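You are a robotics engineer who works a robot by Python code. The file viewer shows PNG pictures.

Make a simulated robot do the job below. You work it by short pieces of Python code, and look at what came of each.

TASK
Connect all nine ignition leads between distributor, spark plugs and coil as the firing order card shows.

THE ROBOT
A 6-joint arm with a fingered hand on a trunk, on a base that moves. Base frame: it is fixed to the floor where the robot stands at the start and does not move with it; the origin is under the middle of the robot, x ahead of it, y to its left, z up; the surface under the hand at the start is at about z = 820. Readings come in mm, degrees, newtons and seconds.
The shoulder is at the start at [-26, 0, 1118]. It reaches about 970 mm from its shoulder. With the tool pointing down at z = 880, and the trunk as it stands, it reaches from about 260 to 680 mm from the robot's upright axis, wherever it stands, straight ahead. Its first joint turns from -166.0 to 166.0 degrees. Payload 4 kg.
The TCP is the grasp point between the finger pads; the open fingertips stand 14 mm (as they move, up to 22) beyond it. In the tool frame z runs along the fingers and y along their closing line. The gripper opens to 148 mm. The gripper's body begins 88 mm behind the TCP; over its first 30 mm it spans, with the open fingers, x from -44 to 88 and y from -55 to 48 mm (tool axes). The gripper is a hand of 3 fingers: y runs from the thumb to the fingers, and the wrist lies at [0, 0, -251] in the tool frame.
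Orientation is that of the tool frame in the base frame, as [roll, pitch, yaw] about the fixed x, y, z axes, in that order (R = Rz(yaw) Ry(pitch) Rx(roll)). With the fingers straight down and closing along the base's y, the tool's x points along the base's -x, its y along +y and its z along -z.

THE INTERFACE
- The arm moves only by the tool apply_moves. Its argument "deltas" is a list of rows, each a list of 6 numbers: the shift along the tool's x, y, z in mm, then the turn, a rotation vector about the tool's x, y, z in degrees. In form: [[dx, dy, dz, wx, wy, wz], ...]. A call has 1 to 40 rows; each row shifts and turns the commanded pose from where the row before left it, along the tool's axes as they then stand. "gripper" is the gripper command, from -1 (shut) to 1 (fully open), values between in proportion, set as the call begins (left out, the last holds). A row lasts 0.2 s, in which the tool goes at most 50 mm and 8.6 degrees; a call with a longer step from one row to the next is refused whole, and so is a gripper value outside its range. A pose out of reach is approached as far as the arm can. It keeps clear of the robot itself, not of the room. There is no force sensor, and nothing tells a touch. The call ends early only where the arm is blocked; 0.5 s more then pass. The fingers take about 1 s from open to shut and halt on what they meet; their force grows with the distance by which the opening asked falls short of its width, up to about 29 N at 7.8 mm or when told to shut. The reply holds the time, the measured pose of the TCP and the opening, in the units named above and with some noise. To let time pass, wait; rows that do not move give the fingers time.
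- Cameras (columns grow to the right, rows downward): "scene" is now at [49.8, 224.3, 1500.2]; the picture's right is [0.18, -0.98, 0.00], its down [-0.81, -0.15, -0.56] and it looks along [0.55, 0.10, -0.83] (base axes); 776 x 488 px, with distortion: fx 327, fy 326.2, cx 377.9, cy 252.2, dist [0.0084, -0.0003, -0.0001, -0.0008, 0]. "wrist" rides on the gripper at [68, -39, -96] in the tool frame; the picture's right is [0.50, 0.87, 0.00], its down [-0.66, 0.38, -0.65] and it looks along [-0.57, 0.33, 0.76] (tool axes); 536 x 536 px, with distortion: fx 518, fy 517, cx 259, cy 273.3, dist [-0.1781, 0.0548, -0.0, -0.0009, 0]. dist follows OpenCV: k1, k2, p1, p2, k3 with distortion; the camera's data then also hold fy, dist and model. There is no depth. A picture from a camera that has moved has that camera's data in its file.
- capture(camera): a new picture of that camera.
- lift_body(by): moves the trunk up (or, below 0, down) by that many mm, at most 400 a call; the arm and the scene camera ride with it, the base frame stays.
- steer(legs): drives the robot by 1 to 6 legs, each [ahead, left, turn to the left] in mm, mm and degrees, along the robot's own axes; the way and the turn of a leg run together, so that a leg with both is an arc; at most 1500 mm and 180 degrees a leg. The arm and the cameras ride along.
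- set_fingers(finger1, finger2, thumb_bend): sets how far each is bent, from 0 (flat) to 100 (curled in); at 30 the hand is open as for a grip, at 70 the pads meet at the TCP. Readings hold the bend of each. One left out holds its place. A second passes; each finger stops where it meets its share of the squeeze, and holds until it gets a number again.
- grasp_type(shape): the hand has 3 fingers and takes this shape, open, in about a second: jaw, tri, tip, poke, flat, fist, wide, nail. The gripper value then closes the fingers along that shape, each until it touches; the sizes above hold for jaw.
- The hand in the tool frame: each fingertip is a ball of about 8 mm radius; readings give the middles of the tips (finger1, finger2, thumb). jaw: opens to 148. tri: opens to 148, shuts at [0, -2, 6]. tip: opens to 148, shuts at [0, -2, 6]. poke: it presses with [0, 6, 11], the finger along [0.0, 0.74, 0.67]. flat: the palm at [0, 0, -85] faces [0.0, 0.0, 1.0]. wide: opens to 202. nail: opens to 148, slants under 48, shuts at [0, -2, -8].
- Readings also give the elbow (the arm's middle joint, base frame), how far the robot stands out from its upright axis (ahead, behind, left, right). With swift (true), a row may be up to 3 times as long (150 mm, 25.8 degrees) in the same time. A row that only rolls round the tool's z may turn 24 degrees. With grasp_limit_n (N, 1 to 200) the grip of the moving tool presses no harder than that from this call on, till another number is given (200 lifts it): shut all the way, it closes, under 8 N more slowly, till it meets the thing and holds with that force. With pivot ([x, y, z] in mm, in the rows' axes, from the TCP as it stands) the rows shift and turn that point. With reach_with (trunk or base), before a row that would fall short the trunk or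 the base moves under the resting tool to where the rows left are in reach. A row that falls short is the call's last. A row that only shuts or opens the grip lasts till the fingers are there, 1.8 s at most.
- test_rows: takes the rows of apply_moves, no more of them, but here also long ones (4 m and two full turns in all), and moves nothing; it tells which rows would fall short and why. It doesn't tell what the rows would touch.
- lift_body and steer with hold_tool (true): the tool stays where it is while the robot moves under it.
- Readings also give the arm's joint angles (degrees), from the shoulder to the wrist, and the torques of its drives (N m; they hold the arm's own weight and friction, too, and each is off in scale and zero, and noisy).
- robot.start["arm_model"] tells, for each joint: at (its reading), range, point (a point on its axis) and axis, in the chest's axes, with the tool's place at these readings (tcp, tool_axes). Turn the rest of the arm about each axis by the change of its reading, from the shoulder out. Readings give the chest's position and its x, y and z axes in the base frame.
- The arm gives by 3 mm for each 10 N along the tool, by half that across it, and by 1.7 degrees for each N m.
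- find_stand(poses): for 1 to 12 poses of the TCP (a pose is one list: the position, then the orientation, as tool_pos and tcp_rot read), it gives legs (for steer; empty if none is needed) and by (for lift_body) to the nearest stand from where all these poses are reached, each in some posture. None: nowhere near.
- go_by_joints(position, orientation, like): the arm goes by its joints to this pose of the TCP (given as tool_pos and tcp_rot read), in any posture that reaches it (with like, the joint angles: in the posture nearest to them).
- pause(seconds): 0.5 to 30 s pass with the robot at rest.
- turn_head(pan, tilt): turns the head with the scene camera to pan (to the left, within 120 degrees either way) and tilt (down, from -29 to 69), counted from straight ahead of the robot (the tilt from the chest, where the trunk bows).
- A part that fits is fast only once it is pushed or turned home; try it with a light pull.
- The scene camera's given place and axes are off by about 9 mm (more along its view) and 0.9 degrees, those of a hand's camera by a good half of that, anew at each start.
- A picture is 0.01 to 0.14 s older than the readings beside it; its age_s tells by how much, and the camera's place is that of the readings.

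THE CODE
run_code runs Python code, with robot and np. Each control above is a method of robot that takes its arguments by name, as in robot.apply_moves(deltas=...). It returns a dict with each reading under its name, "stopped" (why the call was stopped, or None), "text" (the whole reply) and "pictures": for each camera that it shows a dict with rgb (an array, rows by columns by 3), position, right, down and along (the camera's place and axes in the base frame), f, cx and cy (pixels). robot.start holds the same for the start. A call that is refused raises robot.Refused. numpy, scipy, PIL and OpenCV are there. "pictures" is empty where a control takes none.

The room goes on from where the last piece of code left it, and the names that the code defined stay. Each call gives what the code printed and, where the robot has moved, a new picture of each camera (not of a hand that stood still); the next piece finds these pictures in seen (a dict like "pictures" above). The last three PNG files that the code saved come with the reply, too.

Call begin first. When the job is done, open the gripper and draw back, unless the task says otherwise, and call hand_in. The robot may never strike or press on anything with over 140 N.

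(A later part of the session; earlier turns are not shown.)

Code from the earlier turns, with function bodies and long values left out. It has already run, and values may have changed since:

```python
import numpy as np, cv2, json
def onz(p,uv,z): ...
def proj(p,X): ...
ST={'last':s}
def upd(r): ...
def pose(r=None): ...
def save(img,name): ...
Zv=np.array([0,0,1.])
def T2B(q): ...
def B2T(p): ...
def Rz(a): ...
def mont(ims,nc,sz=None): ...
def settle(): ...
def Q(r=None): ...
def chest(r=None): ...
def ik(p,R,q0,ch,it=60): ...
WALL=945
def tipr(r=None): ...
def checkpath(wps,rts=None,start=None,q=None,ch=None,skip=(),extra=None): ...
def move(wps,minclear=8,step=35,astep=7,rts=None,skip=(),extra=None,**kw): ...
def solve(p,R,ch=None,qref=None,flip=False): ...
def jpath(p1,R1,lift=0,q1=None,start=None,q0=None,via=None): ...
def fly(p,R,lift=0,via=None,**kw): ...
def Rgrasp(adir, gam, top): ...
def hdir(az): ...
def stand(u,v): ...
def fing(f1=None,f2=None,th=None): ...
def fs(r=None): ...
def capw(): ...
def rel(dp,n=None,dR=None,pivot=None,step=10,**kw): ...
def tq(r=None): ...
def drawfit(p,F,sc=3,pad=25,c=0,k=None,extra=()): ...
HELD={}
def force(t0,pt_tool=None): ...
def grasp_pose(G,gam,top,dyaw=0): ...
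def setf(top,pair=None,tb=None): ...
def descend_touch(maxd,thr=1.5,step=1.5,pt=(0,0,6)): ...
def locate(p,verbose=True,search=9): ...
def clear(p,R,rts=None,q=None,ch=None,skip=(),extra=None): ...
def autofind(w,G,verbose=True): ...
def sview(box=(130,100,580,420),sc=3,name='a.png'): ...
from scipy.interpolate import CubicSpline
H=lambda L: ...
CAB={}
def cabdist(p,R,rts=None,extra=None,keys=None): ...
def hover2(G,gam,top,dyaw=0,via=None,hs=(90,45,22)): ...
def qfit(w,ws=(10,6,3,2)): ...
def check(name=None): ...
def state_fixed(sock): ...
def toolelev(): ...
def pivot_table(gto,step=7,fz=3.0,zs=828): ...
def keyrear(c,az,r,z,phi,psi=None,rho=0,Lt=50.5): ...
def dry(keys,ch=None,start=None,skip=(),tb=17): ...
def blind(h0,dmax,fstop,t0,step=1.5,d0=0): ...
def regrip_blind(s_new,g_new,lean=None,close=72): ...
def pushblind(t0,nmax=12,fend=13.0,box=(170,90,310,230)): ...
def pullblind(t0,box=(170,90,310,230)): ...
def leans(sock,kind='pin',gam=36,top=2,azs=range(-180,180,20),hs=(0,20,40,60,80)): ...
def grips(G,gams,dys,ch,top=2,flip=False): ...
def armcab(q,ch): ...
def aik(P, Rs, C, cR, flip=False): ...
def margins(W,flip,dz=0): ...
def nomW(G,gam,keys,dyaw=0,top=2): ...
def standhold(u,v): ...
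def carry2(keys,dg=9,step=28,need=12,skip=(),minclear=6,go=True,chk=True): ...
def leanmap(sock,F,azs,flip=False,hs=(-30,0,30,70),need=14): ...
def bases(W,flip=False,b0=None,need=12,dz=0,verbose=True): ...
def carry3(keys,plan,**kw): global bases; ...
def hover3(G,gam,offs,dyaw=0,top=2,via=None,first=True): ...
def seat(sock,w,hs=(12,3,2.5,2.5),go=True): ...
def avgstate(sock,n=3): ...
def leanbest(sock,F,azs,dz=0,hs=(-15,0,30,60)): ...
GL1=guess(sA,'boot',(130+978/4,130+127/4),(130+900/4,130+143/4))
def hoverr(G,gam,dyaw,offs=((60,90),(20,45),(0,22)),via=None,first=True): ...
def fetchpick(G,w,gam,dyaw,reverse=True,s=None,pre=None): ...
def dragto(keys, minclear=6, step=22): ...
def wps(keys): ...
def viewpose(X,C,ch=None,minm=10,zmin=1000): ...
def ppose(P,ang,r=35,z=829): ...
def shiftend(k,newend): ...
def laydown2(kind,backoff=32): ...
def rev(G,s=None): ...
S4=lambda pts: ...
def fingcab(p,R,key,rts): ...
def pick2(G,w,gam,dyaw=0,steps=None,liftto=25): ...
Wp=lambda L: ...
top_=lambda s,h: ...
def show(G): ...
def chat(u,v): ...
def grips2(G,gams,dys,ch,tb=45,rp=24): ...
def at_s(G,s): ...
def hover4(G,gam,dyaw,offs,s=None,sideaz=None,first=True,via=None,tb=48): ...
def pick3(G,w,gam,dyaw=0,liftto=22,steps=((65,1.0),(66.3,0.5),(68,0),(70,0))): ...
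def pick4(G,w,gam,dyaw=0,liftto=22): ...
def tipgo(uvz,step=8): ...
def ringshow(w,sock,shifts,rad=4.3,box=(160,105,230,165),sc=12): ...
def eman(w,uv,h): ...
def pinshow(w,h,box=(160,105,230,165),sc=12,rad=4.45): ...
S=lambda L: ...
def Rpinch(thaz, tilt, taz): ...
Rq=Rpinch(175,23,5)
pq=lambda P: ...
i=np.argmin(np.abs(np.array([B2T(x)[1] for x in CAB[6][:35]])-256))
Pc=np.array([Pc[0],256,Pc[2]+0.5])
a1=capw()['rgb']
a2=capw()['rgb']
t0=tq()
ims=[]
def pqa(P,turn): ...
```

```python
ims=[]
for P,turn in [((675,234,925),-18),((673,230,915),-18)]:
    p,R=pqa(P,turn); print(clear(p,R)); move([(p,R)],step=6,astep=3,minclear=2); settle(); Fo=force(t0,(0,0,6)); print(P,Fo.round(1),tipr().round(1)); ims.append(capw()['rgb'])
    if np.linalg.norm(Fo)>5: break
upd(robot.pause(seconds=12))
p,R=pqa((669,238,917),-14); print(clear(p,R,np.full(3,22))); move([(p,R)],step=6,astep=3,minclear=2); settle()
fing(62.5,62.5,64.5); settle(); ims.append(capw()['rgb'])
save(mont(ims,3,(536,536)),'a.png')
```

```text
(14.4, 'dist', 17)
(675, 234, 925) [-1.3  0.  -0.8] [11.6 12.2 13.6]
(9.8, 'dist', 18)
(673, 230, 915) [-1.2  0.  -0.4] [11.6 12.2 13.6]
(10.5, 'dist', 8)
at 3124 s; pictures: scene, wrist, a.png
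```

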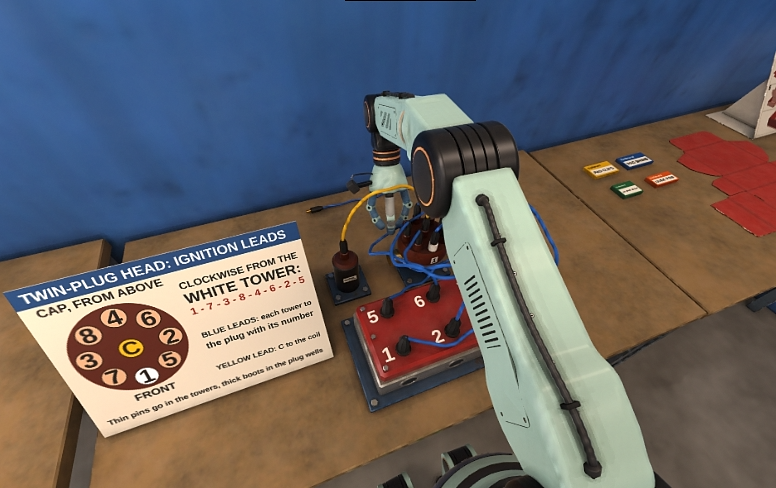

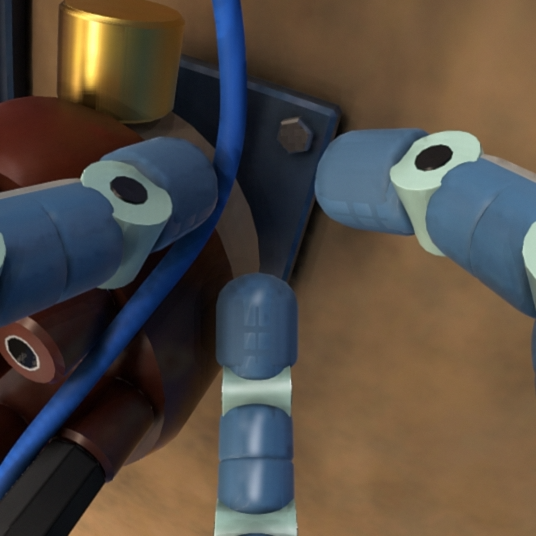

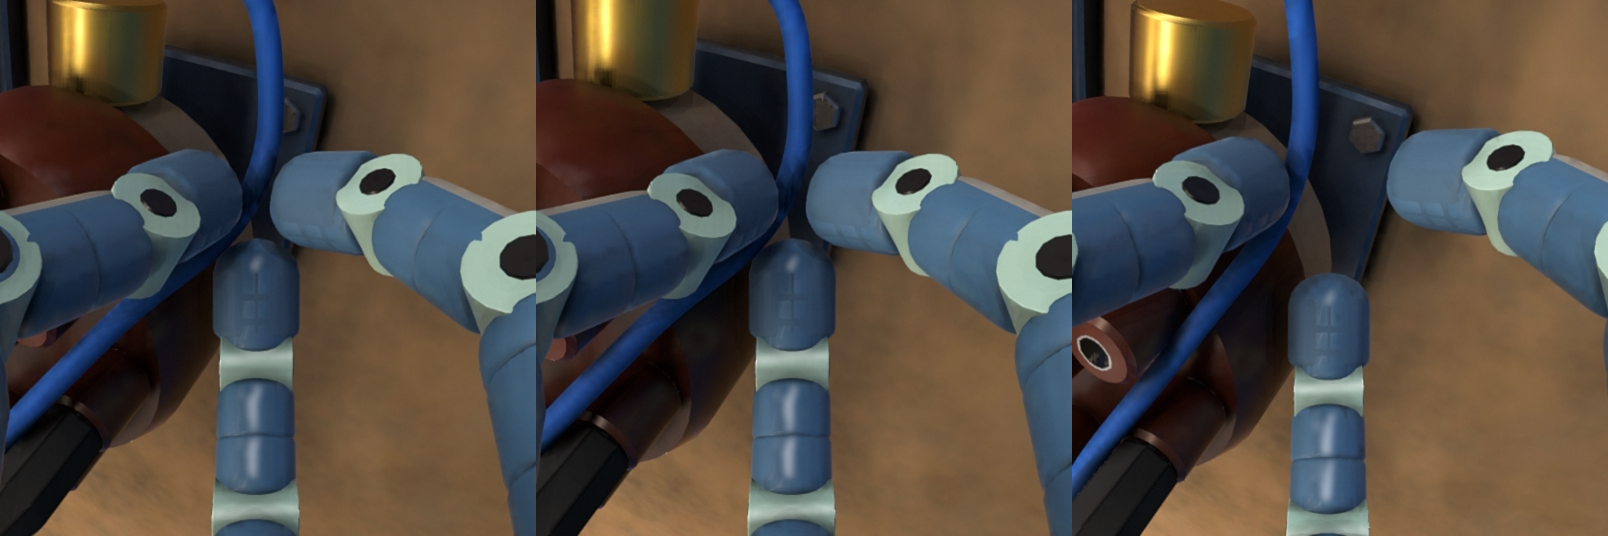

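```python
ims=[]; p,R=pose(); print(clear(p+T2B([0,4,0]),R,np.array([22,22,31.])))
rel(T2B([0,4,0])); fing(None,None,58); settle(); ims.append(capw()['rgb'])
rel([0,0,14],step=4); settle(); ims.append(capw()['rgb'])
rel(Zv*22+T2B([0,3,0]),step=6); settle(); ims.append(capw()['rgb'])
rel(Zv*30+T2B([5,0,0]),step=8); settle(); wi=locate(capw(),True); ims.append(wi['rgb'])
save(mont(ims,4,(480,480)),'a.png')
```

```text
(11.0, 'dist', 9)
locate ['t8'] shift [ 0.84 -0.82  0.2 ] res 0.06
at 3131 s; pictures: scene, wrist, a.png
```

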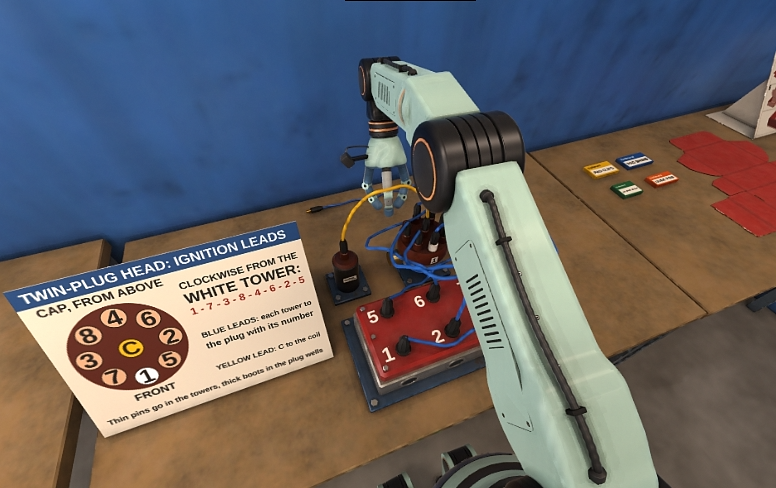

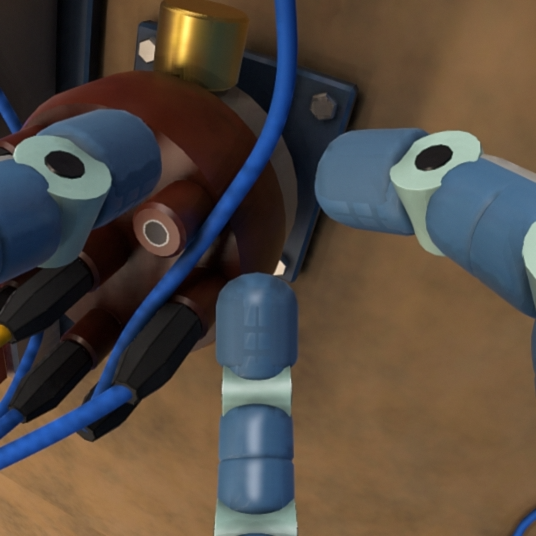

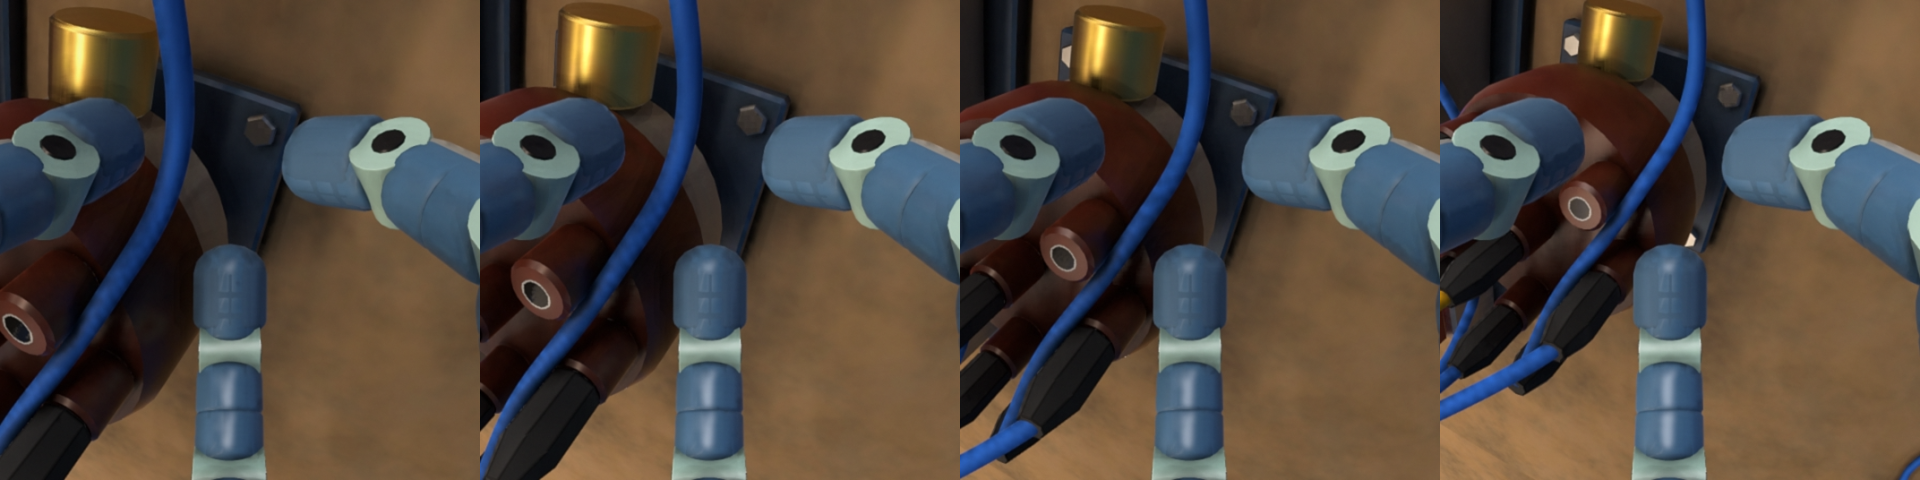

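```python
C=CAB[6]; I=[(640,180,966),(650,205,947),(660,235,930),(650,280,930),(612,325,955),(573,337,984),(514,307,1023),(468,250,1004)]
Pn=np.array([C[0]]+[T2B(x) for x in I]+[C[-1]]); d=np.r_[0,np.cumsum(np.linalg.norm(np.diff(Pn,axis=0),axis=1))]; CAB[6]=CubicSpline(d,Pn)(np.linspace(0,d[-1],90))
print(WALL)
for b in [(130,-80),(130,-20)]:
    print(b,'nose side'); grips(rev(GL1),(38,44,50),(-28,-35),chat(*b))
    print(b,'rear side'); grips(GL1,(36,40),(20,28,35),chat(*b))
```

```text
945
(130, -80) nose side
-28 38 no ik
-28 44 no ik
-28 50 no ik
-35 38 [15. 77. 32. 62. 58. 79.] (8.2, 'wall', 41) {} arm (160, '4')
-35 44 [14. 77. 29. 54. 58. 87.] (0.6, 'wall', 41) {} arm (153, '4')
-35 50 [13. 79. 21. 44. 61. 97.] (-7.4, 'wall', 41) {} arm (143, '4')
(130, -80) rear side
20 36 no ik
20 40 no ik
28 36 no ik
28 40 no ik
35 36 [-12.  77.  34. -65.  58. -77.] (25.5, 'wall', 9) {} arm (-6, '4')
35 40 [-11.  76.  32. -59.  58. -81.] (25.5, 'wall', 9) {} arm (0, '4')
(130, -20) nose side
-28 38 no ik
-28 44 no ik
-28 50 no ik
-35 38 no ik
-35 44 no ik
-35 50 no ik
(130, -20) rear side
20 36 no ik
20 40 no ik
28 36 [ -8.  85.  15. -59.  65. -85.] (21.8, 'in_t2', 46) {} arm (-24, '4')
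28 40 no ik
35 36 [ -7.  73.  41. -68.  53. -75.] (25.5, 'wall', 9) {} arm (-20, '4')
35 40 [ -6.  73.  39. -61.  52. -80.] (25.5, 'wall', 9) {} arm (-15, '4')
at 3131 s; pictures: none, as the robot has not moved
```

```python
R1=Rpinch(130,-15,0); R2=Rgrasp((hdir(35),-Zv),65,2)
Wj=jpath(T2B([700,230,1060]),R1); Wj+=jpath(T2B([720,60,1080]),R2,start=Wj[-1],q0=checkpath(Wj)['q'])
q=Q(); out=[]
for a,b in Wj: q,_=ik(a,b,q,chest()); out.append((min(cabdist(a,b).values())[0],armcab(q,chest())[0]))
print(out,checkpath(Wj)); assert min(min(x) for x in out)>25
move(Wj,step=25); fing(55,55,55)
ch=chest(); p,R=pose()
print([armcab(solve(p,R,chat(120,v))[0],chat(120,v)) for v in (280,200,100,0,-60)])
```

```text
[(37, 109), (40, 130), (38, 142), (40, 144), (55, 150), (56, 148), (61, 149), (73, 153), (91, 155)] {'ok': True, 'qm': 21.2, 'clear': (30.9, 'in_t4', 10), 'q': array([ 29.52,  34.26,  65.96,  29.43,  64.22, 105.04]), 'dq': np.float64(4.6)}
[(156, '4'), (167, '4'), (176, '4'), (183, '4'), (185, '4')]
at 3137 s; pictures: scene, wrist
```

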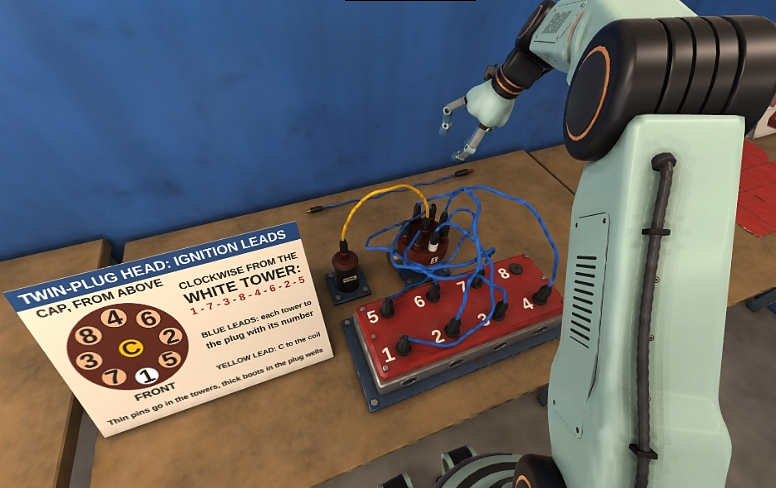

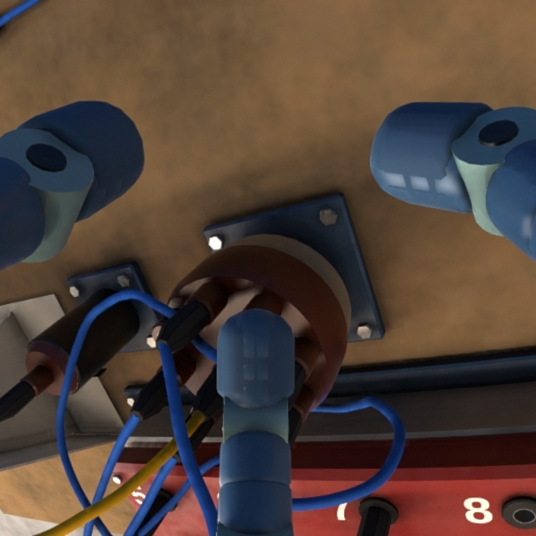

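```python
standhold(122,100); stand(126,-72)
p,R=pose(); print(B2T(p))
r=upd(robot.grasp_type(shape='poke')); print(r['fingertips'],r['bend'] if 'bend' in r else None); s_=sview((250,20,650,320),3,'a.png'); save(capw()['rgb'],'b.png')
```

```text
base [120.  97.] tool moved [-0.3 -2.5 -0.4] None
base (array([120.81, -67.5 ]), 0.09999999999999964) None
[ 727.01 -110.82 1081.  ]
[[15.5, 9.0, -30.3], [-15.3, 8.9, -31.0], [0.5, 4.3, 4.3]] [78.0, 78.0, 92.0]
at 3145 s; pictures: scene, wrist, a.png, b.png
```

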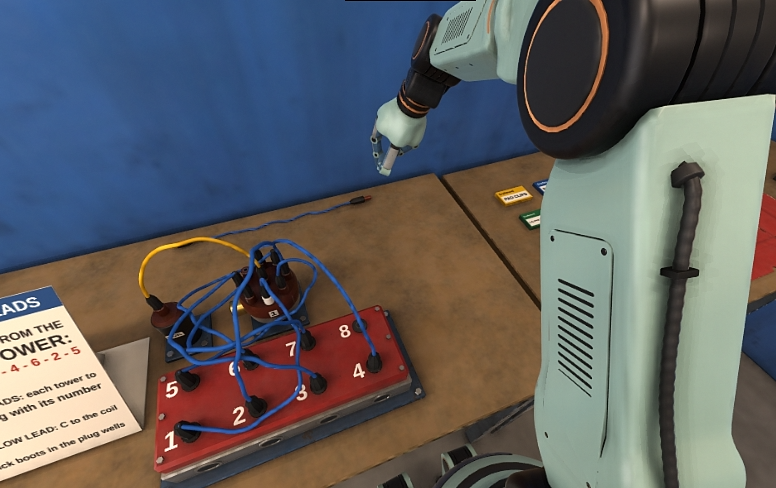

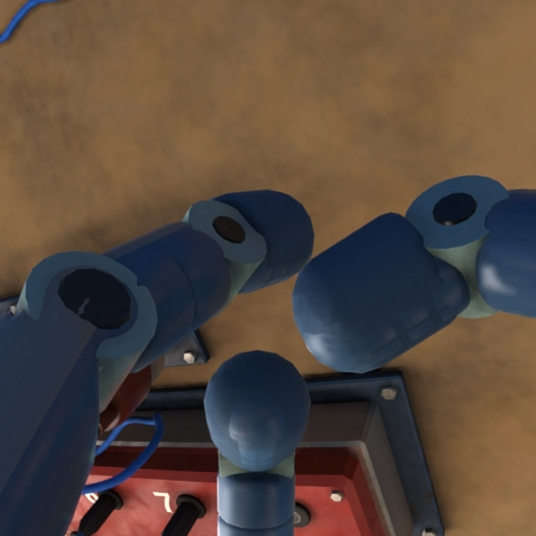

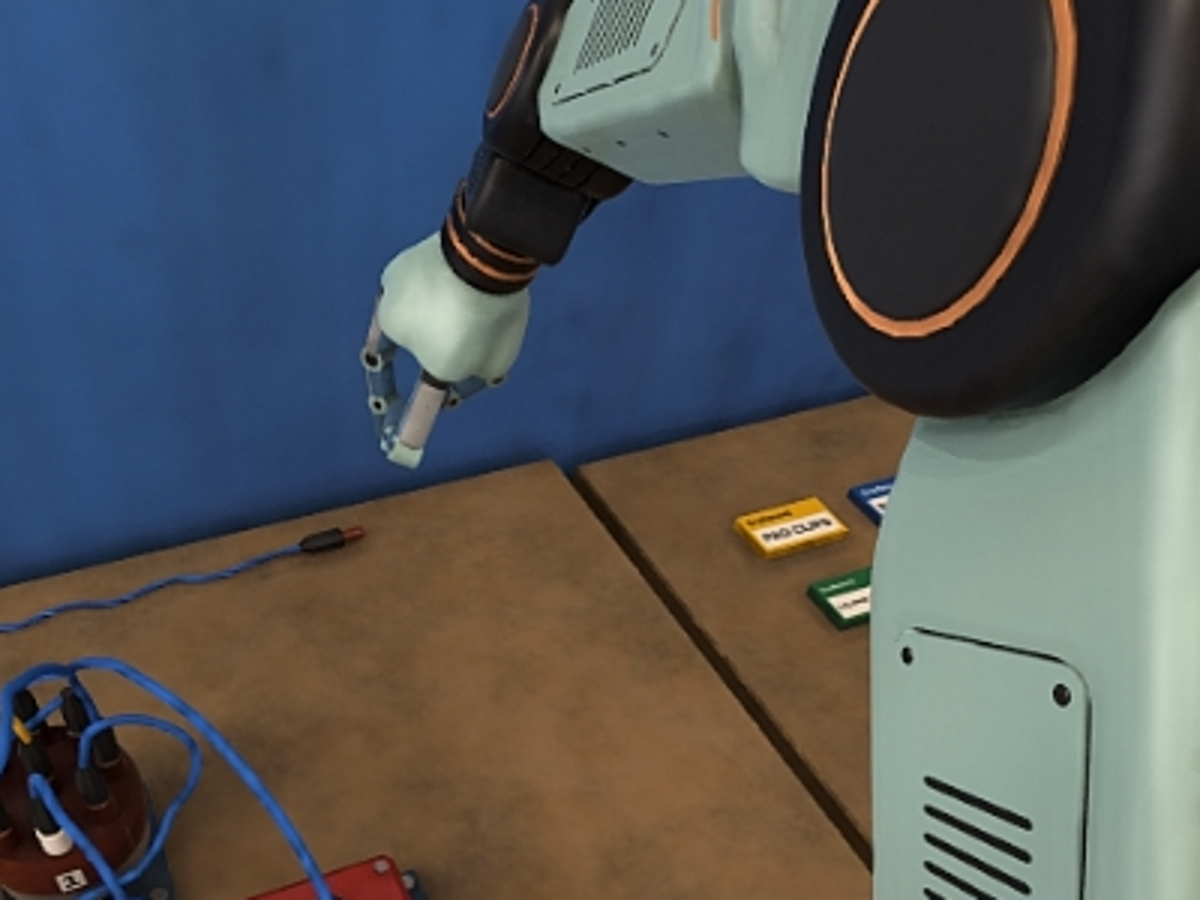

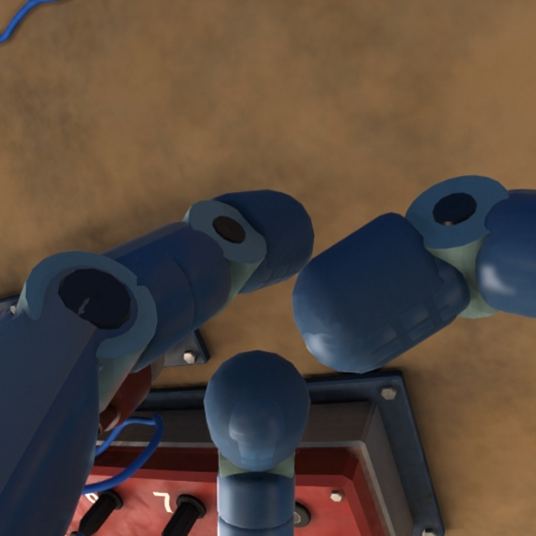

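```python
upd(robot.grasp_type(shape='jaw')); fing(52,52,52); fs()
stand(129,-79)
grips(rev(GL1),(35,37,39),(-33,-35,-37),chest())
G=dict(GL1); Gr=rev(G); p,R=grasp_pose(Gr,37,2,-35); t=p+Zv*80-hdir(53)*60
fly(t,R,via=[T2B([780,-150,1000])],step=25); settle(); w=capw(); G=autofind(w,G); print(show(G))
im=w['rgb'].copy(); L=np.array([T2B([945,v,818.5]) for v in np.linspace(-150,300,30)]); cv2.polylines(im,[proj(w,L).astype(np.int32)],False,(255,255,0),1); save(cv2.resize(im,None,fx=1.6,fy=1.6),'a.png')
```

```text
bend [50.0, 50.0, 52.0] r [43.48 43.65 44.5 ] z [7.4 7.1 7.3] side [ 0.3 -0.2 -0.8] gap 61.7
base (array([128.85, -81.32]), -0.10000000000000142) None
-33 35 [16. 77. 34. 66. 61. 74.] (8.3, 'wall', 41) {} arm (168, '4')
-33 37 [16. 76. 34. 64. 60. 76.] (6.0, 'wall', 41) {} arm (166, '4')
-33 39 [15. 76. 33. 61. 60. 78.] (3.6, 'wall', 41) {} arm (163, '4')
-35 35 [16. 74. 39. 68. 58. 72.] (11.9, 'wall', 41) {} arm (168, '4')
-35 37 [16. 74. 39. 66. 57. 74.] (9.4, 'wall', 41) {} arm (166, '4')
-35 39 [15. 74. 38. 63. 57. 77.] (6.9, 'wall', 41) {} arm (164, '4')
-37 35 [16. 72. 43. 70. 55. 70.] (15.4, 'wall', 41) {} arm (169, '4')
-37 37 [15. 72. 43. 68. 55. 73.] (12.9, 'wall', 41) {} arm (167, '4')
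-37 39 [15. 72. 42. 65. 54. 76.] (10.3, 'wall', 41) {} arm (165, '4')
boot tip [ 889.49 -151.66  827.8 ] az -89.8 pitch -0.1 roll 2 n 51 50 rms 0.30
('boot', array([ 889., -152.,  828.]), -90)
at 3153 s; pictures: scene, wrist, a.png
```

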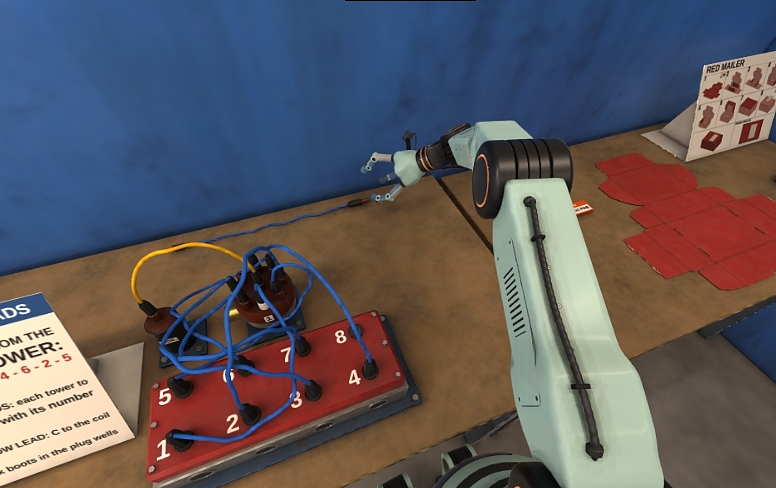

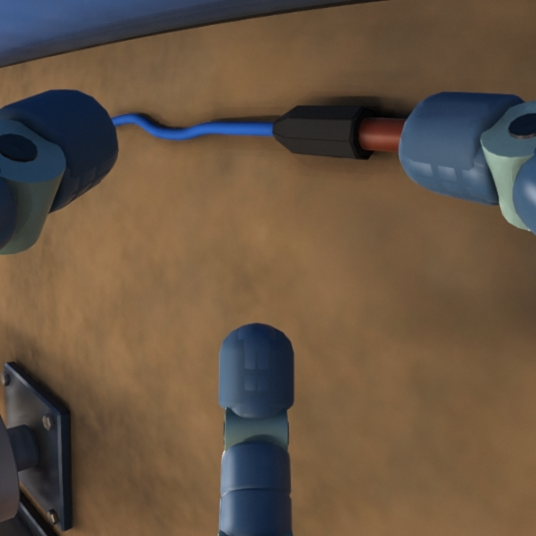

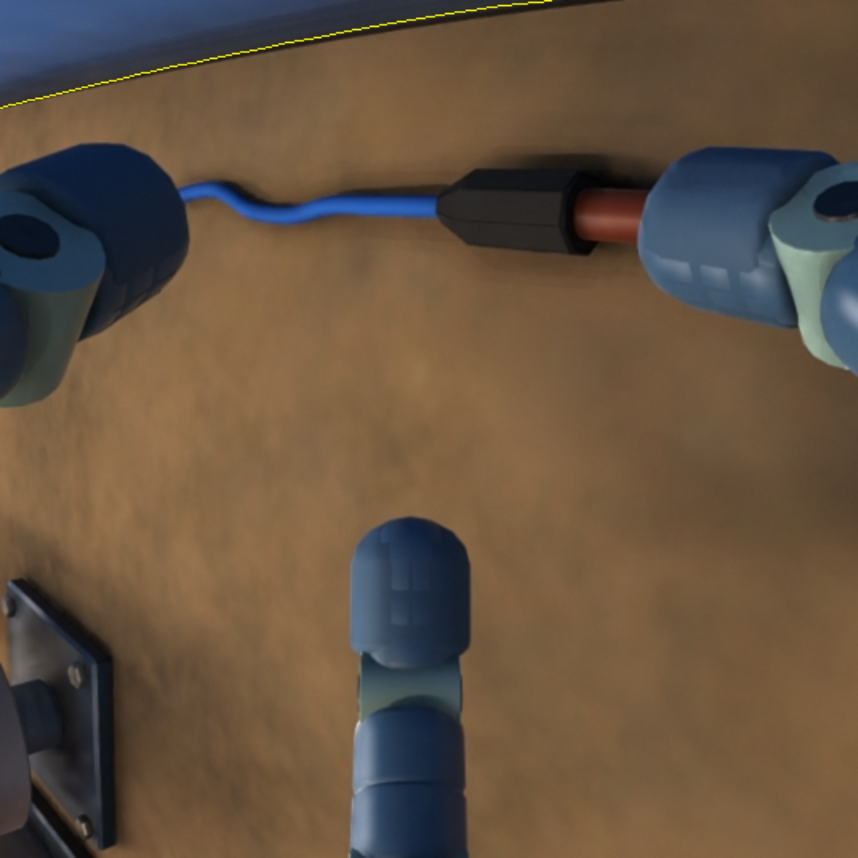

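```python
t0=tq(); G,w=hoverr(G,37,-35,offs=((20,45),(0,24)),first=False); fs(); print(show(G),Q(),clear(*pose()))
```

```text
boot tip [ 890.47 -149.75  827.85] az -90.1 pitch 1.1 roll 0 n 67 65 rms 0.28
boot tip [ 890.04 -149.57  828.06] az -90.0 pitch 0.8 roll 1 n 85 81 rms 0.34
bend [56.0, 56.0, 52.0] r [34.38 34.8  40.3 ] z [5.3 5.8 6.3] side [-0.45  0.92  0.  ] gap 51.0
('boot', array([ 890., -150.,  828.]), -90) [15.9 72.2 38.5 64.3 59.8 75.6] (9.3, 'wall', 41)
at 3158 s; pictures: scene, wrist, a.png
```

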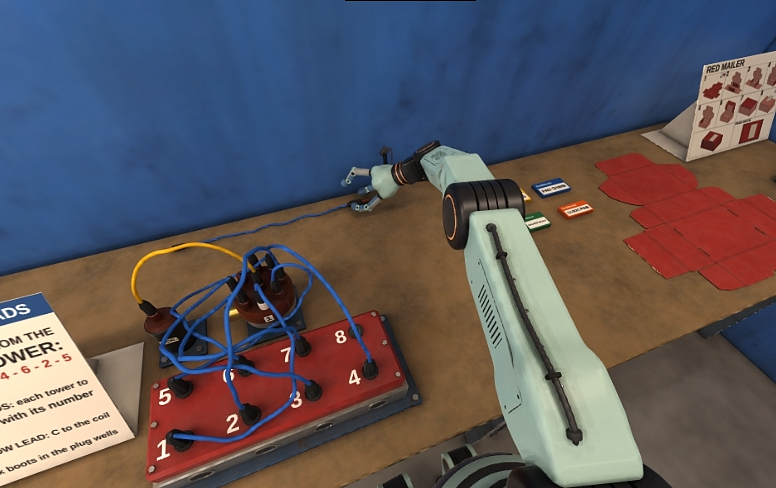

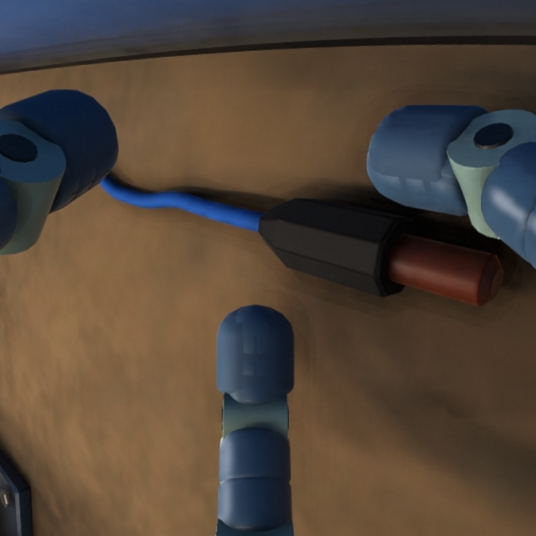

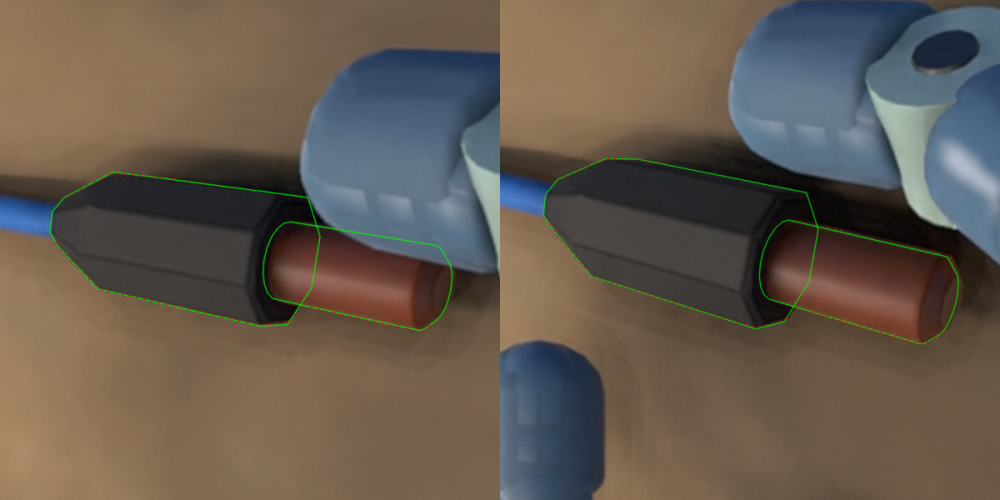

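```python
Gr=rev(G,42); p,R=grasp_pose(Gr,37,2,-35); setf(2,58,None); dR=R@w['cR'].T; d=p-w['cp']
rel(d+Zv*17,dR=dR); rel([0,0,-5],step=5); settle(); ims=[capw()['rgb']]
dd,Fo,t0=descend_touch(14,thr=1.7,step=1.2); p,R=pose(); print(dd,Fo,tipr(),'tips z',(np.array(ST['last']['fingertips'])@R.T+p)[:2,2]); ims.append(capw()['rgb'])
rel([0,0,0.8]); fing(62,62,None); settle(); fs(); ims.append(capw()['rgb']); save(mont(ims,3,(536,536)),'a.png')
```

```text
9.6 [0.65 0.67 5.52] [33.21 34.25 40.3 ] tips z [827.75 828.77]
bend [62.0, 62.0, 52.0] r [21.29 23.1  40.3 ] z [5.7 6.7 6.3] side [-1.32  1.79  0.  ] gap 40.2
at 3171 s; pictures: scene, wrist, a.png
```

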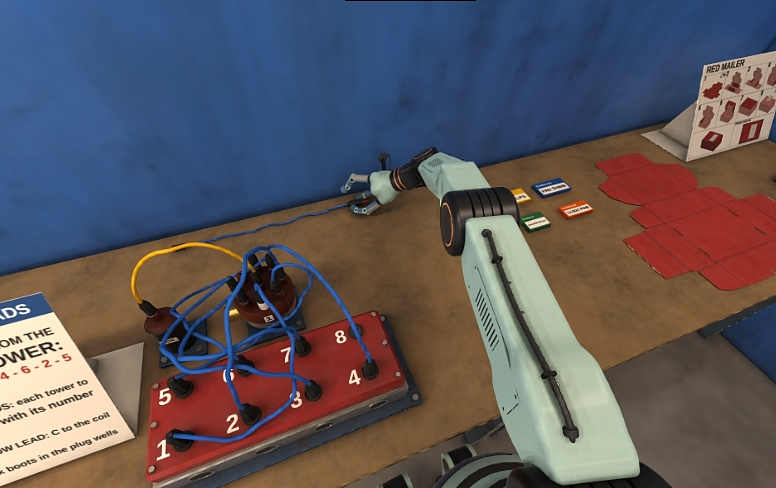

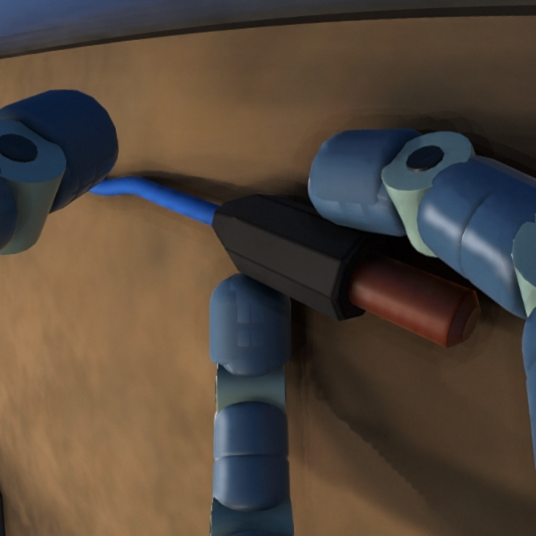

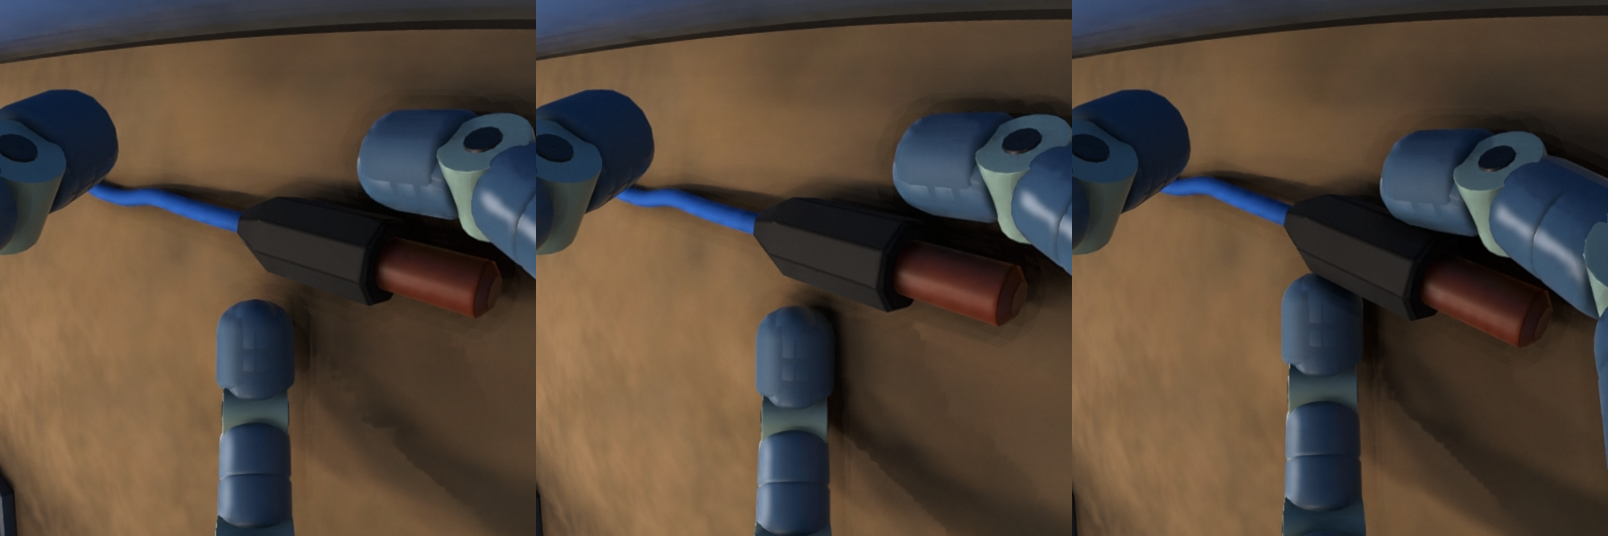

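```python
dd,Fo,t0=descend_touch(6,thr=1.7,step=1.0); p,R=pose(); print(dd,Fo,'tips z',(np.array(ST['last']['fingertips'])@R.T+p)[:2,2])
rel([0,0,0.6]); fing(69,69,None); settle(); fs(); rel([0,0,6],n=3); fing(70.5,70.5,None); rel(Zv*10+T2B([-12,-6,0]),step=8); settle(); fs()
```

```text
5.0 [-0.91  0.34  2.34] tips z [826.76 828.46]
bend [63.0, 65.0, 52.0] r [19.51 15.04 40.3 ] z [9.7 8.8 6.3] side [-2.6   3.14  0.  ] gap 36.6
bend [63.0, 65.0, 52.0] r [18.06 15.31 40.3 ] z [8.5 9.  6.3] side [-2.11  3.88  0.  ] gap 36.1
at 3181 s; pictures: scene, wrist
```

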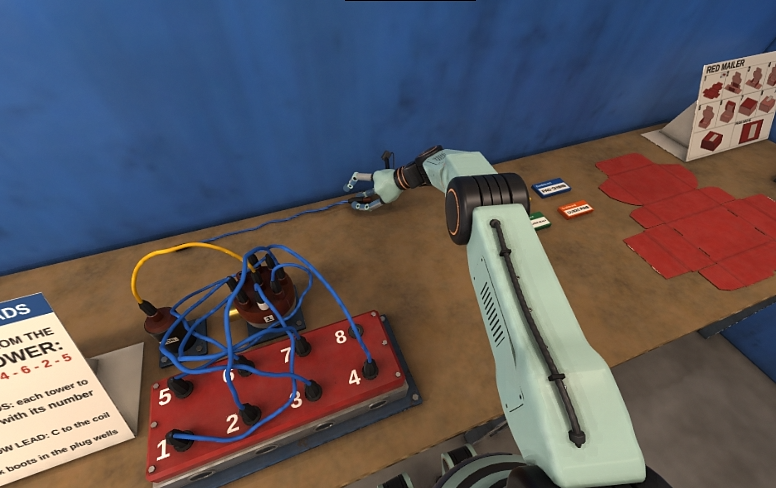

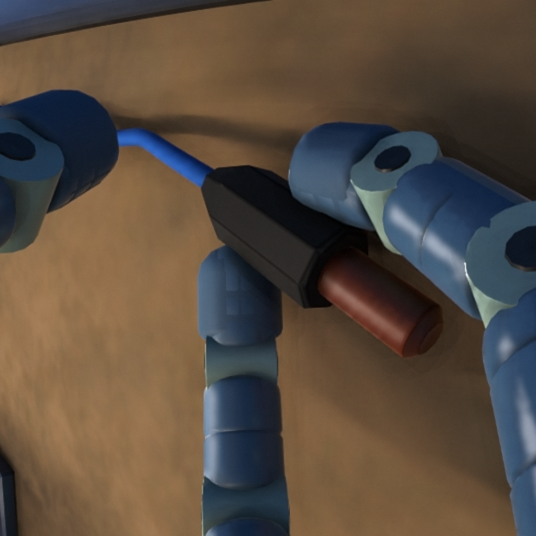

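```python
dragto([(830,-140,866,0),(740,-190,866,2),(640,-255,860,6)],minclear=5)
s_=sview((100,120,560,400),3,'a.png')
w,c_,az=laydown2('boot'); print(B2T(c_),az)
G0=dict(GL1,tip=np.r_[(c_-hdir(az)*41)[:2],828.3],a=-hdir(az+10)); G=autofind(w,G0); save(drawfit(w,G,k=0),'b.png'); print(show(G))
```

```text
reach 40.0 J5 59.0 arm (185, '4') q [38. 51. 88. 64. 68. 36.]
(4.8, array([-0.18, -0.09,  2.39]))
[ 639.05 -253.98  828.4 ] 61.073114004631975
boot tip [ 629.22 -292.61  828.09] az -107.4 pitch 0.9 roll -0 n 92 91 rms 0.25
('boot', array([ 629., -293.,  828.]), -107)
at 3197 s; pictures: scene, wrist, a.png, b.png
```

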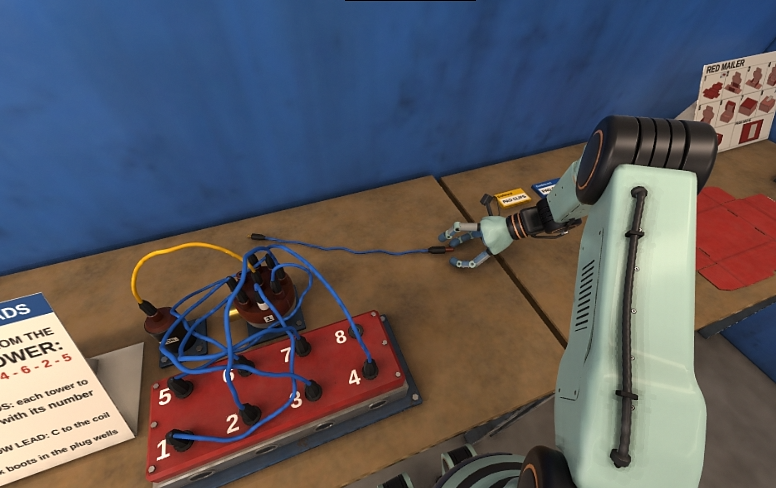

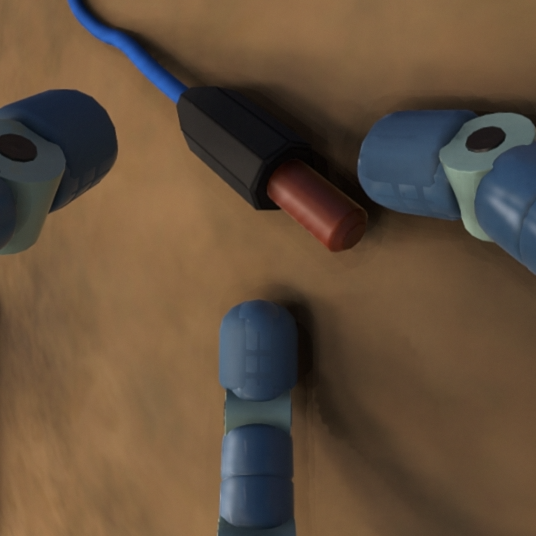

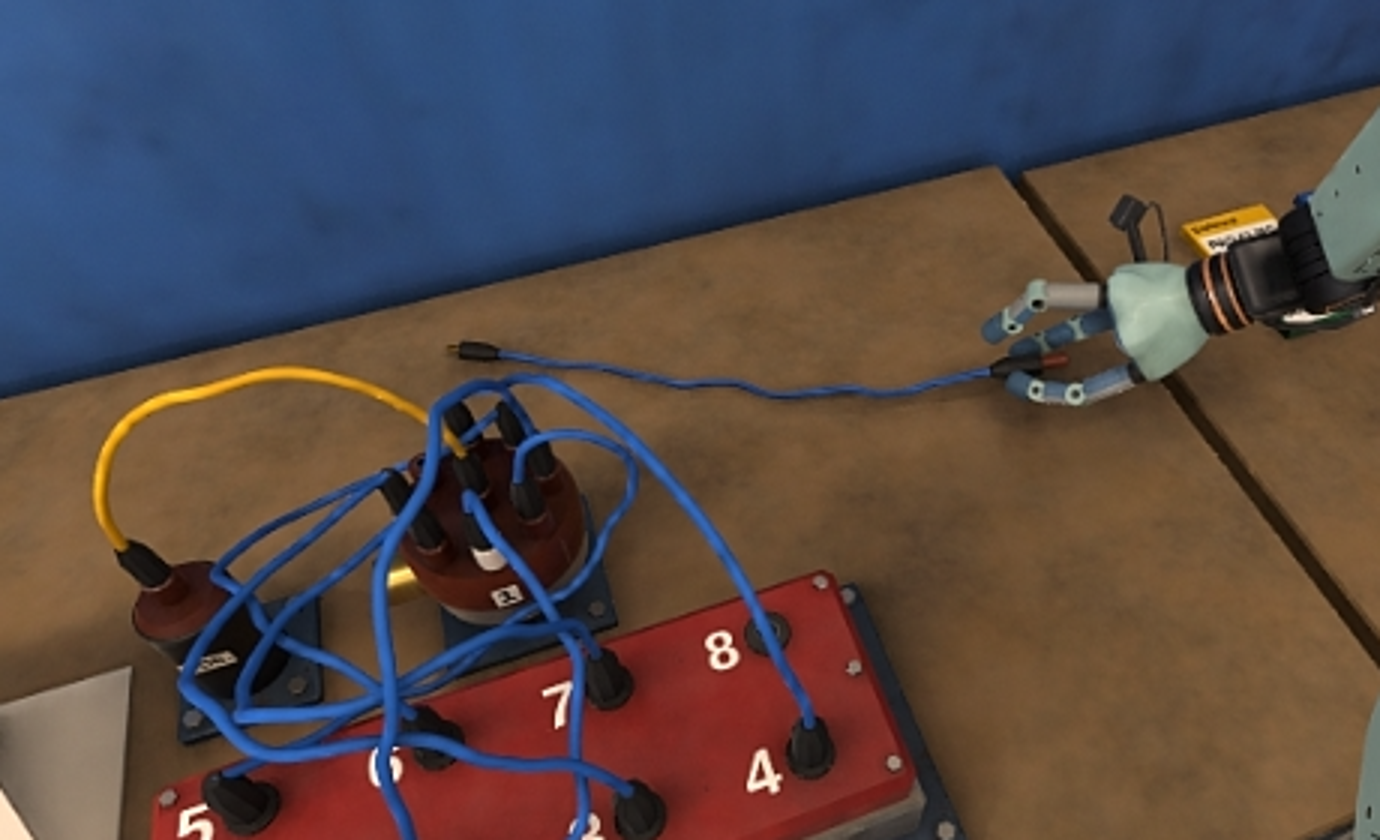

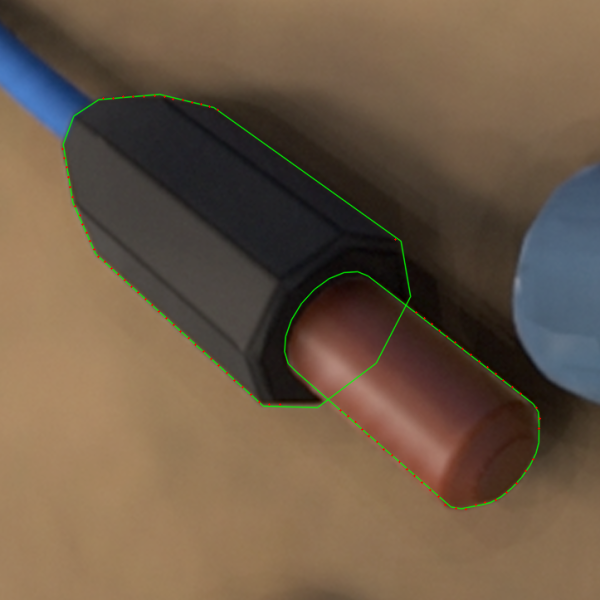

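```python
print(B2T(onz(s_,(100+448/3,120+350/3),826)),B2T(onz(s_,(100+500/3,120+354/3),826)))
rel(Zv*130,step=25); settle(); grips(G,(38,),(0,),chest())
p1,R1=grasp_pose(G,38,2,0); Wj=jpath(p1+Zv*90,R1,via=[T2B([625,-275,1010])]); q=Q(); out=[]
for a,b in Wj: q,_=ik(a,b,q,chest()); out.append((min(cabdist(a,b).values())[0],armcab(q,chest())[0]))
print(out); assert min(min(x) for x in out)>25
G,w=hover2(G,38,2,0,via=[T2B([625,-275,1010])]); print(show(G),Q())
```

```text
[867.33 204.49 826.  ] [845.67 161.19 826.  ]
0 38 [ -2.  57.  77. -52.  71. -38.] (141.6, 'engine', 44) {} arm (94, '4')
[(320, 325), (316, 299), (315, 264), (302, 229), (265, 200), (239, 180), (226, 155), (150, 118)]
boot tip [ 628.9  -295.38  826.9 ] az -107.7 pitch -0.7 roll 0 n 82 81 rms 0.22
boot tip [ 628.66 -294.52  826.92] az -107.7 pitch -0.3 roll 0 n 130 126 rms 0.31
boot tip [ 629.55 -295.12  827.99] az -107.9 pitch 0.1 roll 0 n 103 101 rms 0.28
('boot', array([ 630., -295.,  828.]), -108) [ -1.7  54.3  78.1 -51.4  72.4 -39.3]
at 3212 s; pictures: scene, wrist, a.png
```

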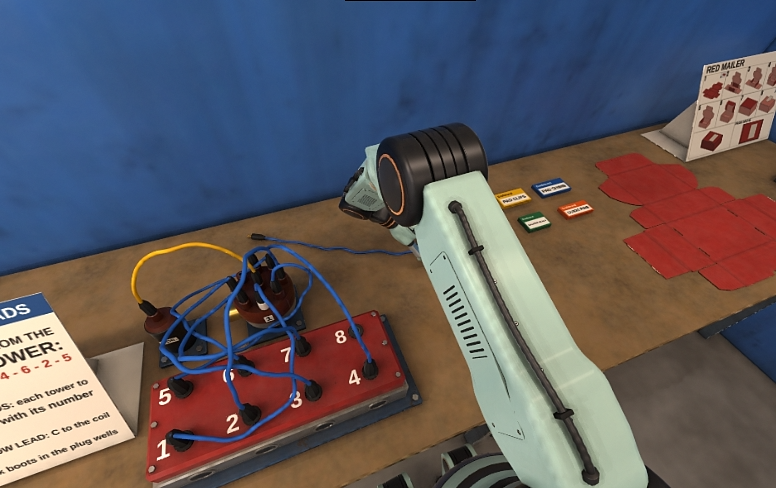

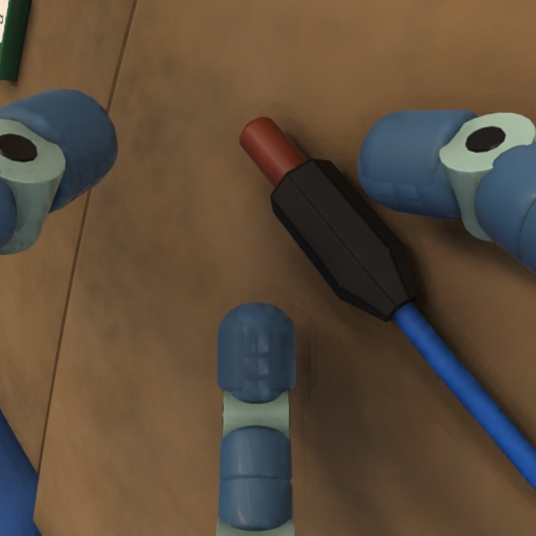

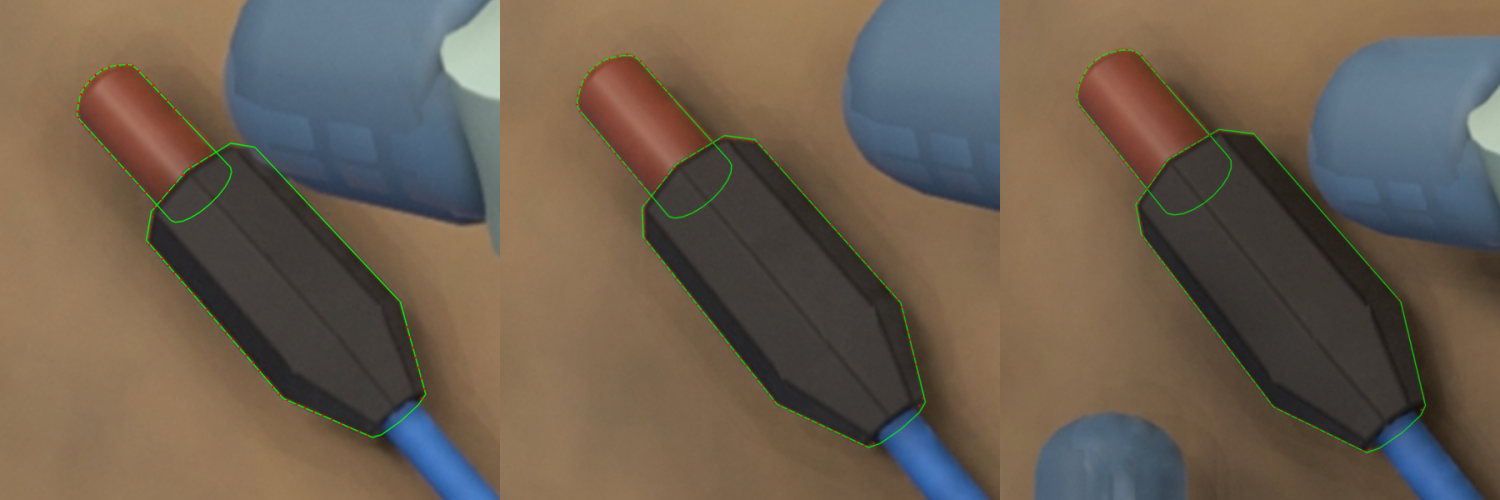

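```python
w=pick2(G,w,38,0); F=HELD.get('F'); print(F and (F['g'],F['s'],F['inl'],F['n']))
```

```text
(143.2, 'engine', 44)
touch after 5.0 [-0.3  -0.27  2.69] [22.6  23.03 40.3 ]
bend [67.0, 62.0, 52.0] r [15.24 23.78 40.3 ] z [3.8 3.2 6.3] side [ 3.79 -1.39  0.  ] gap 38.8
UNEVEN
None
at 3225 s; pictures: scene, wrist, a.png
```

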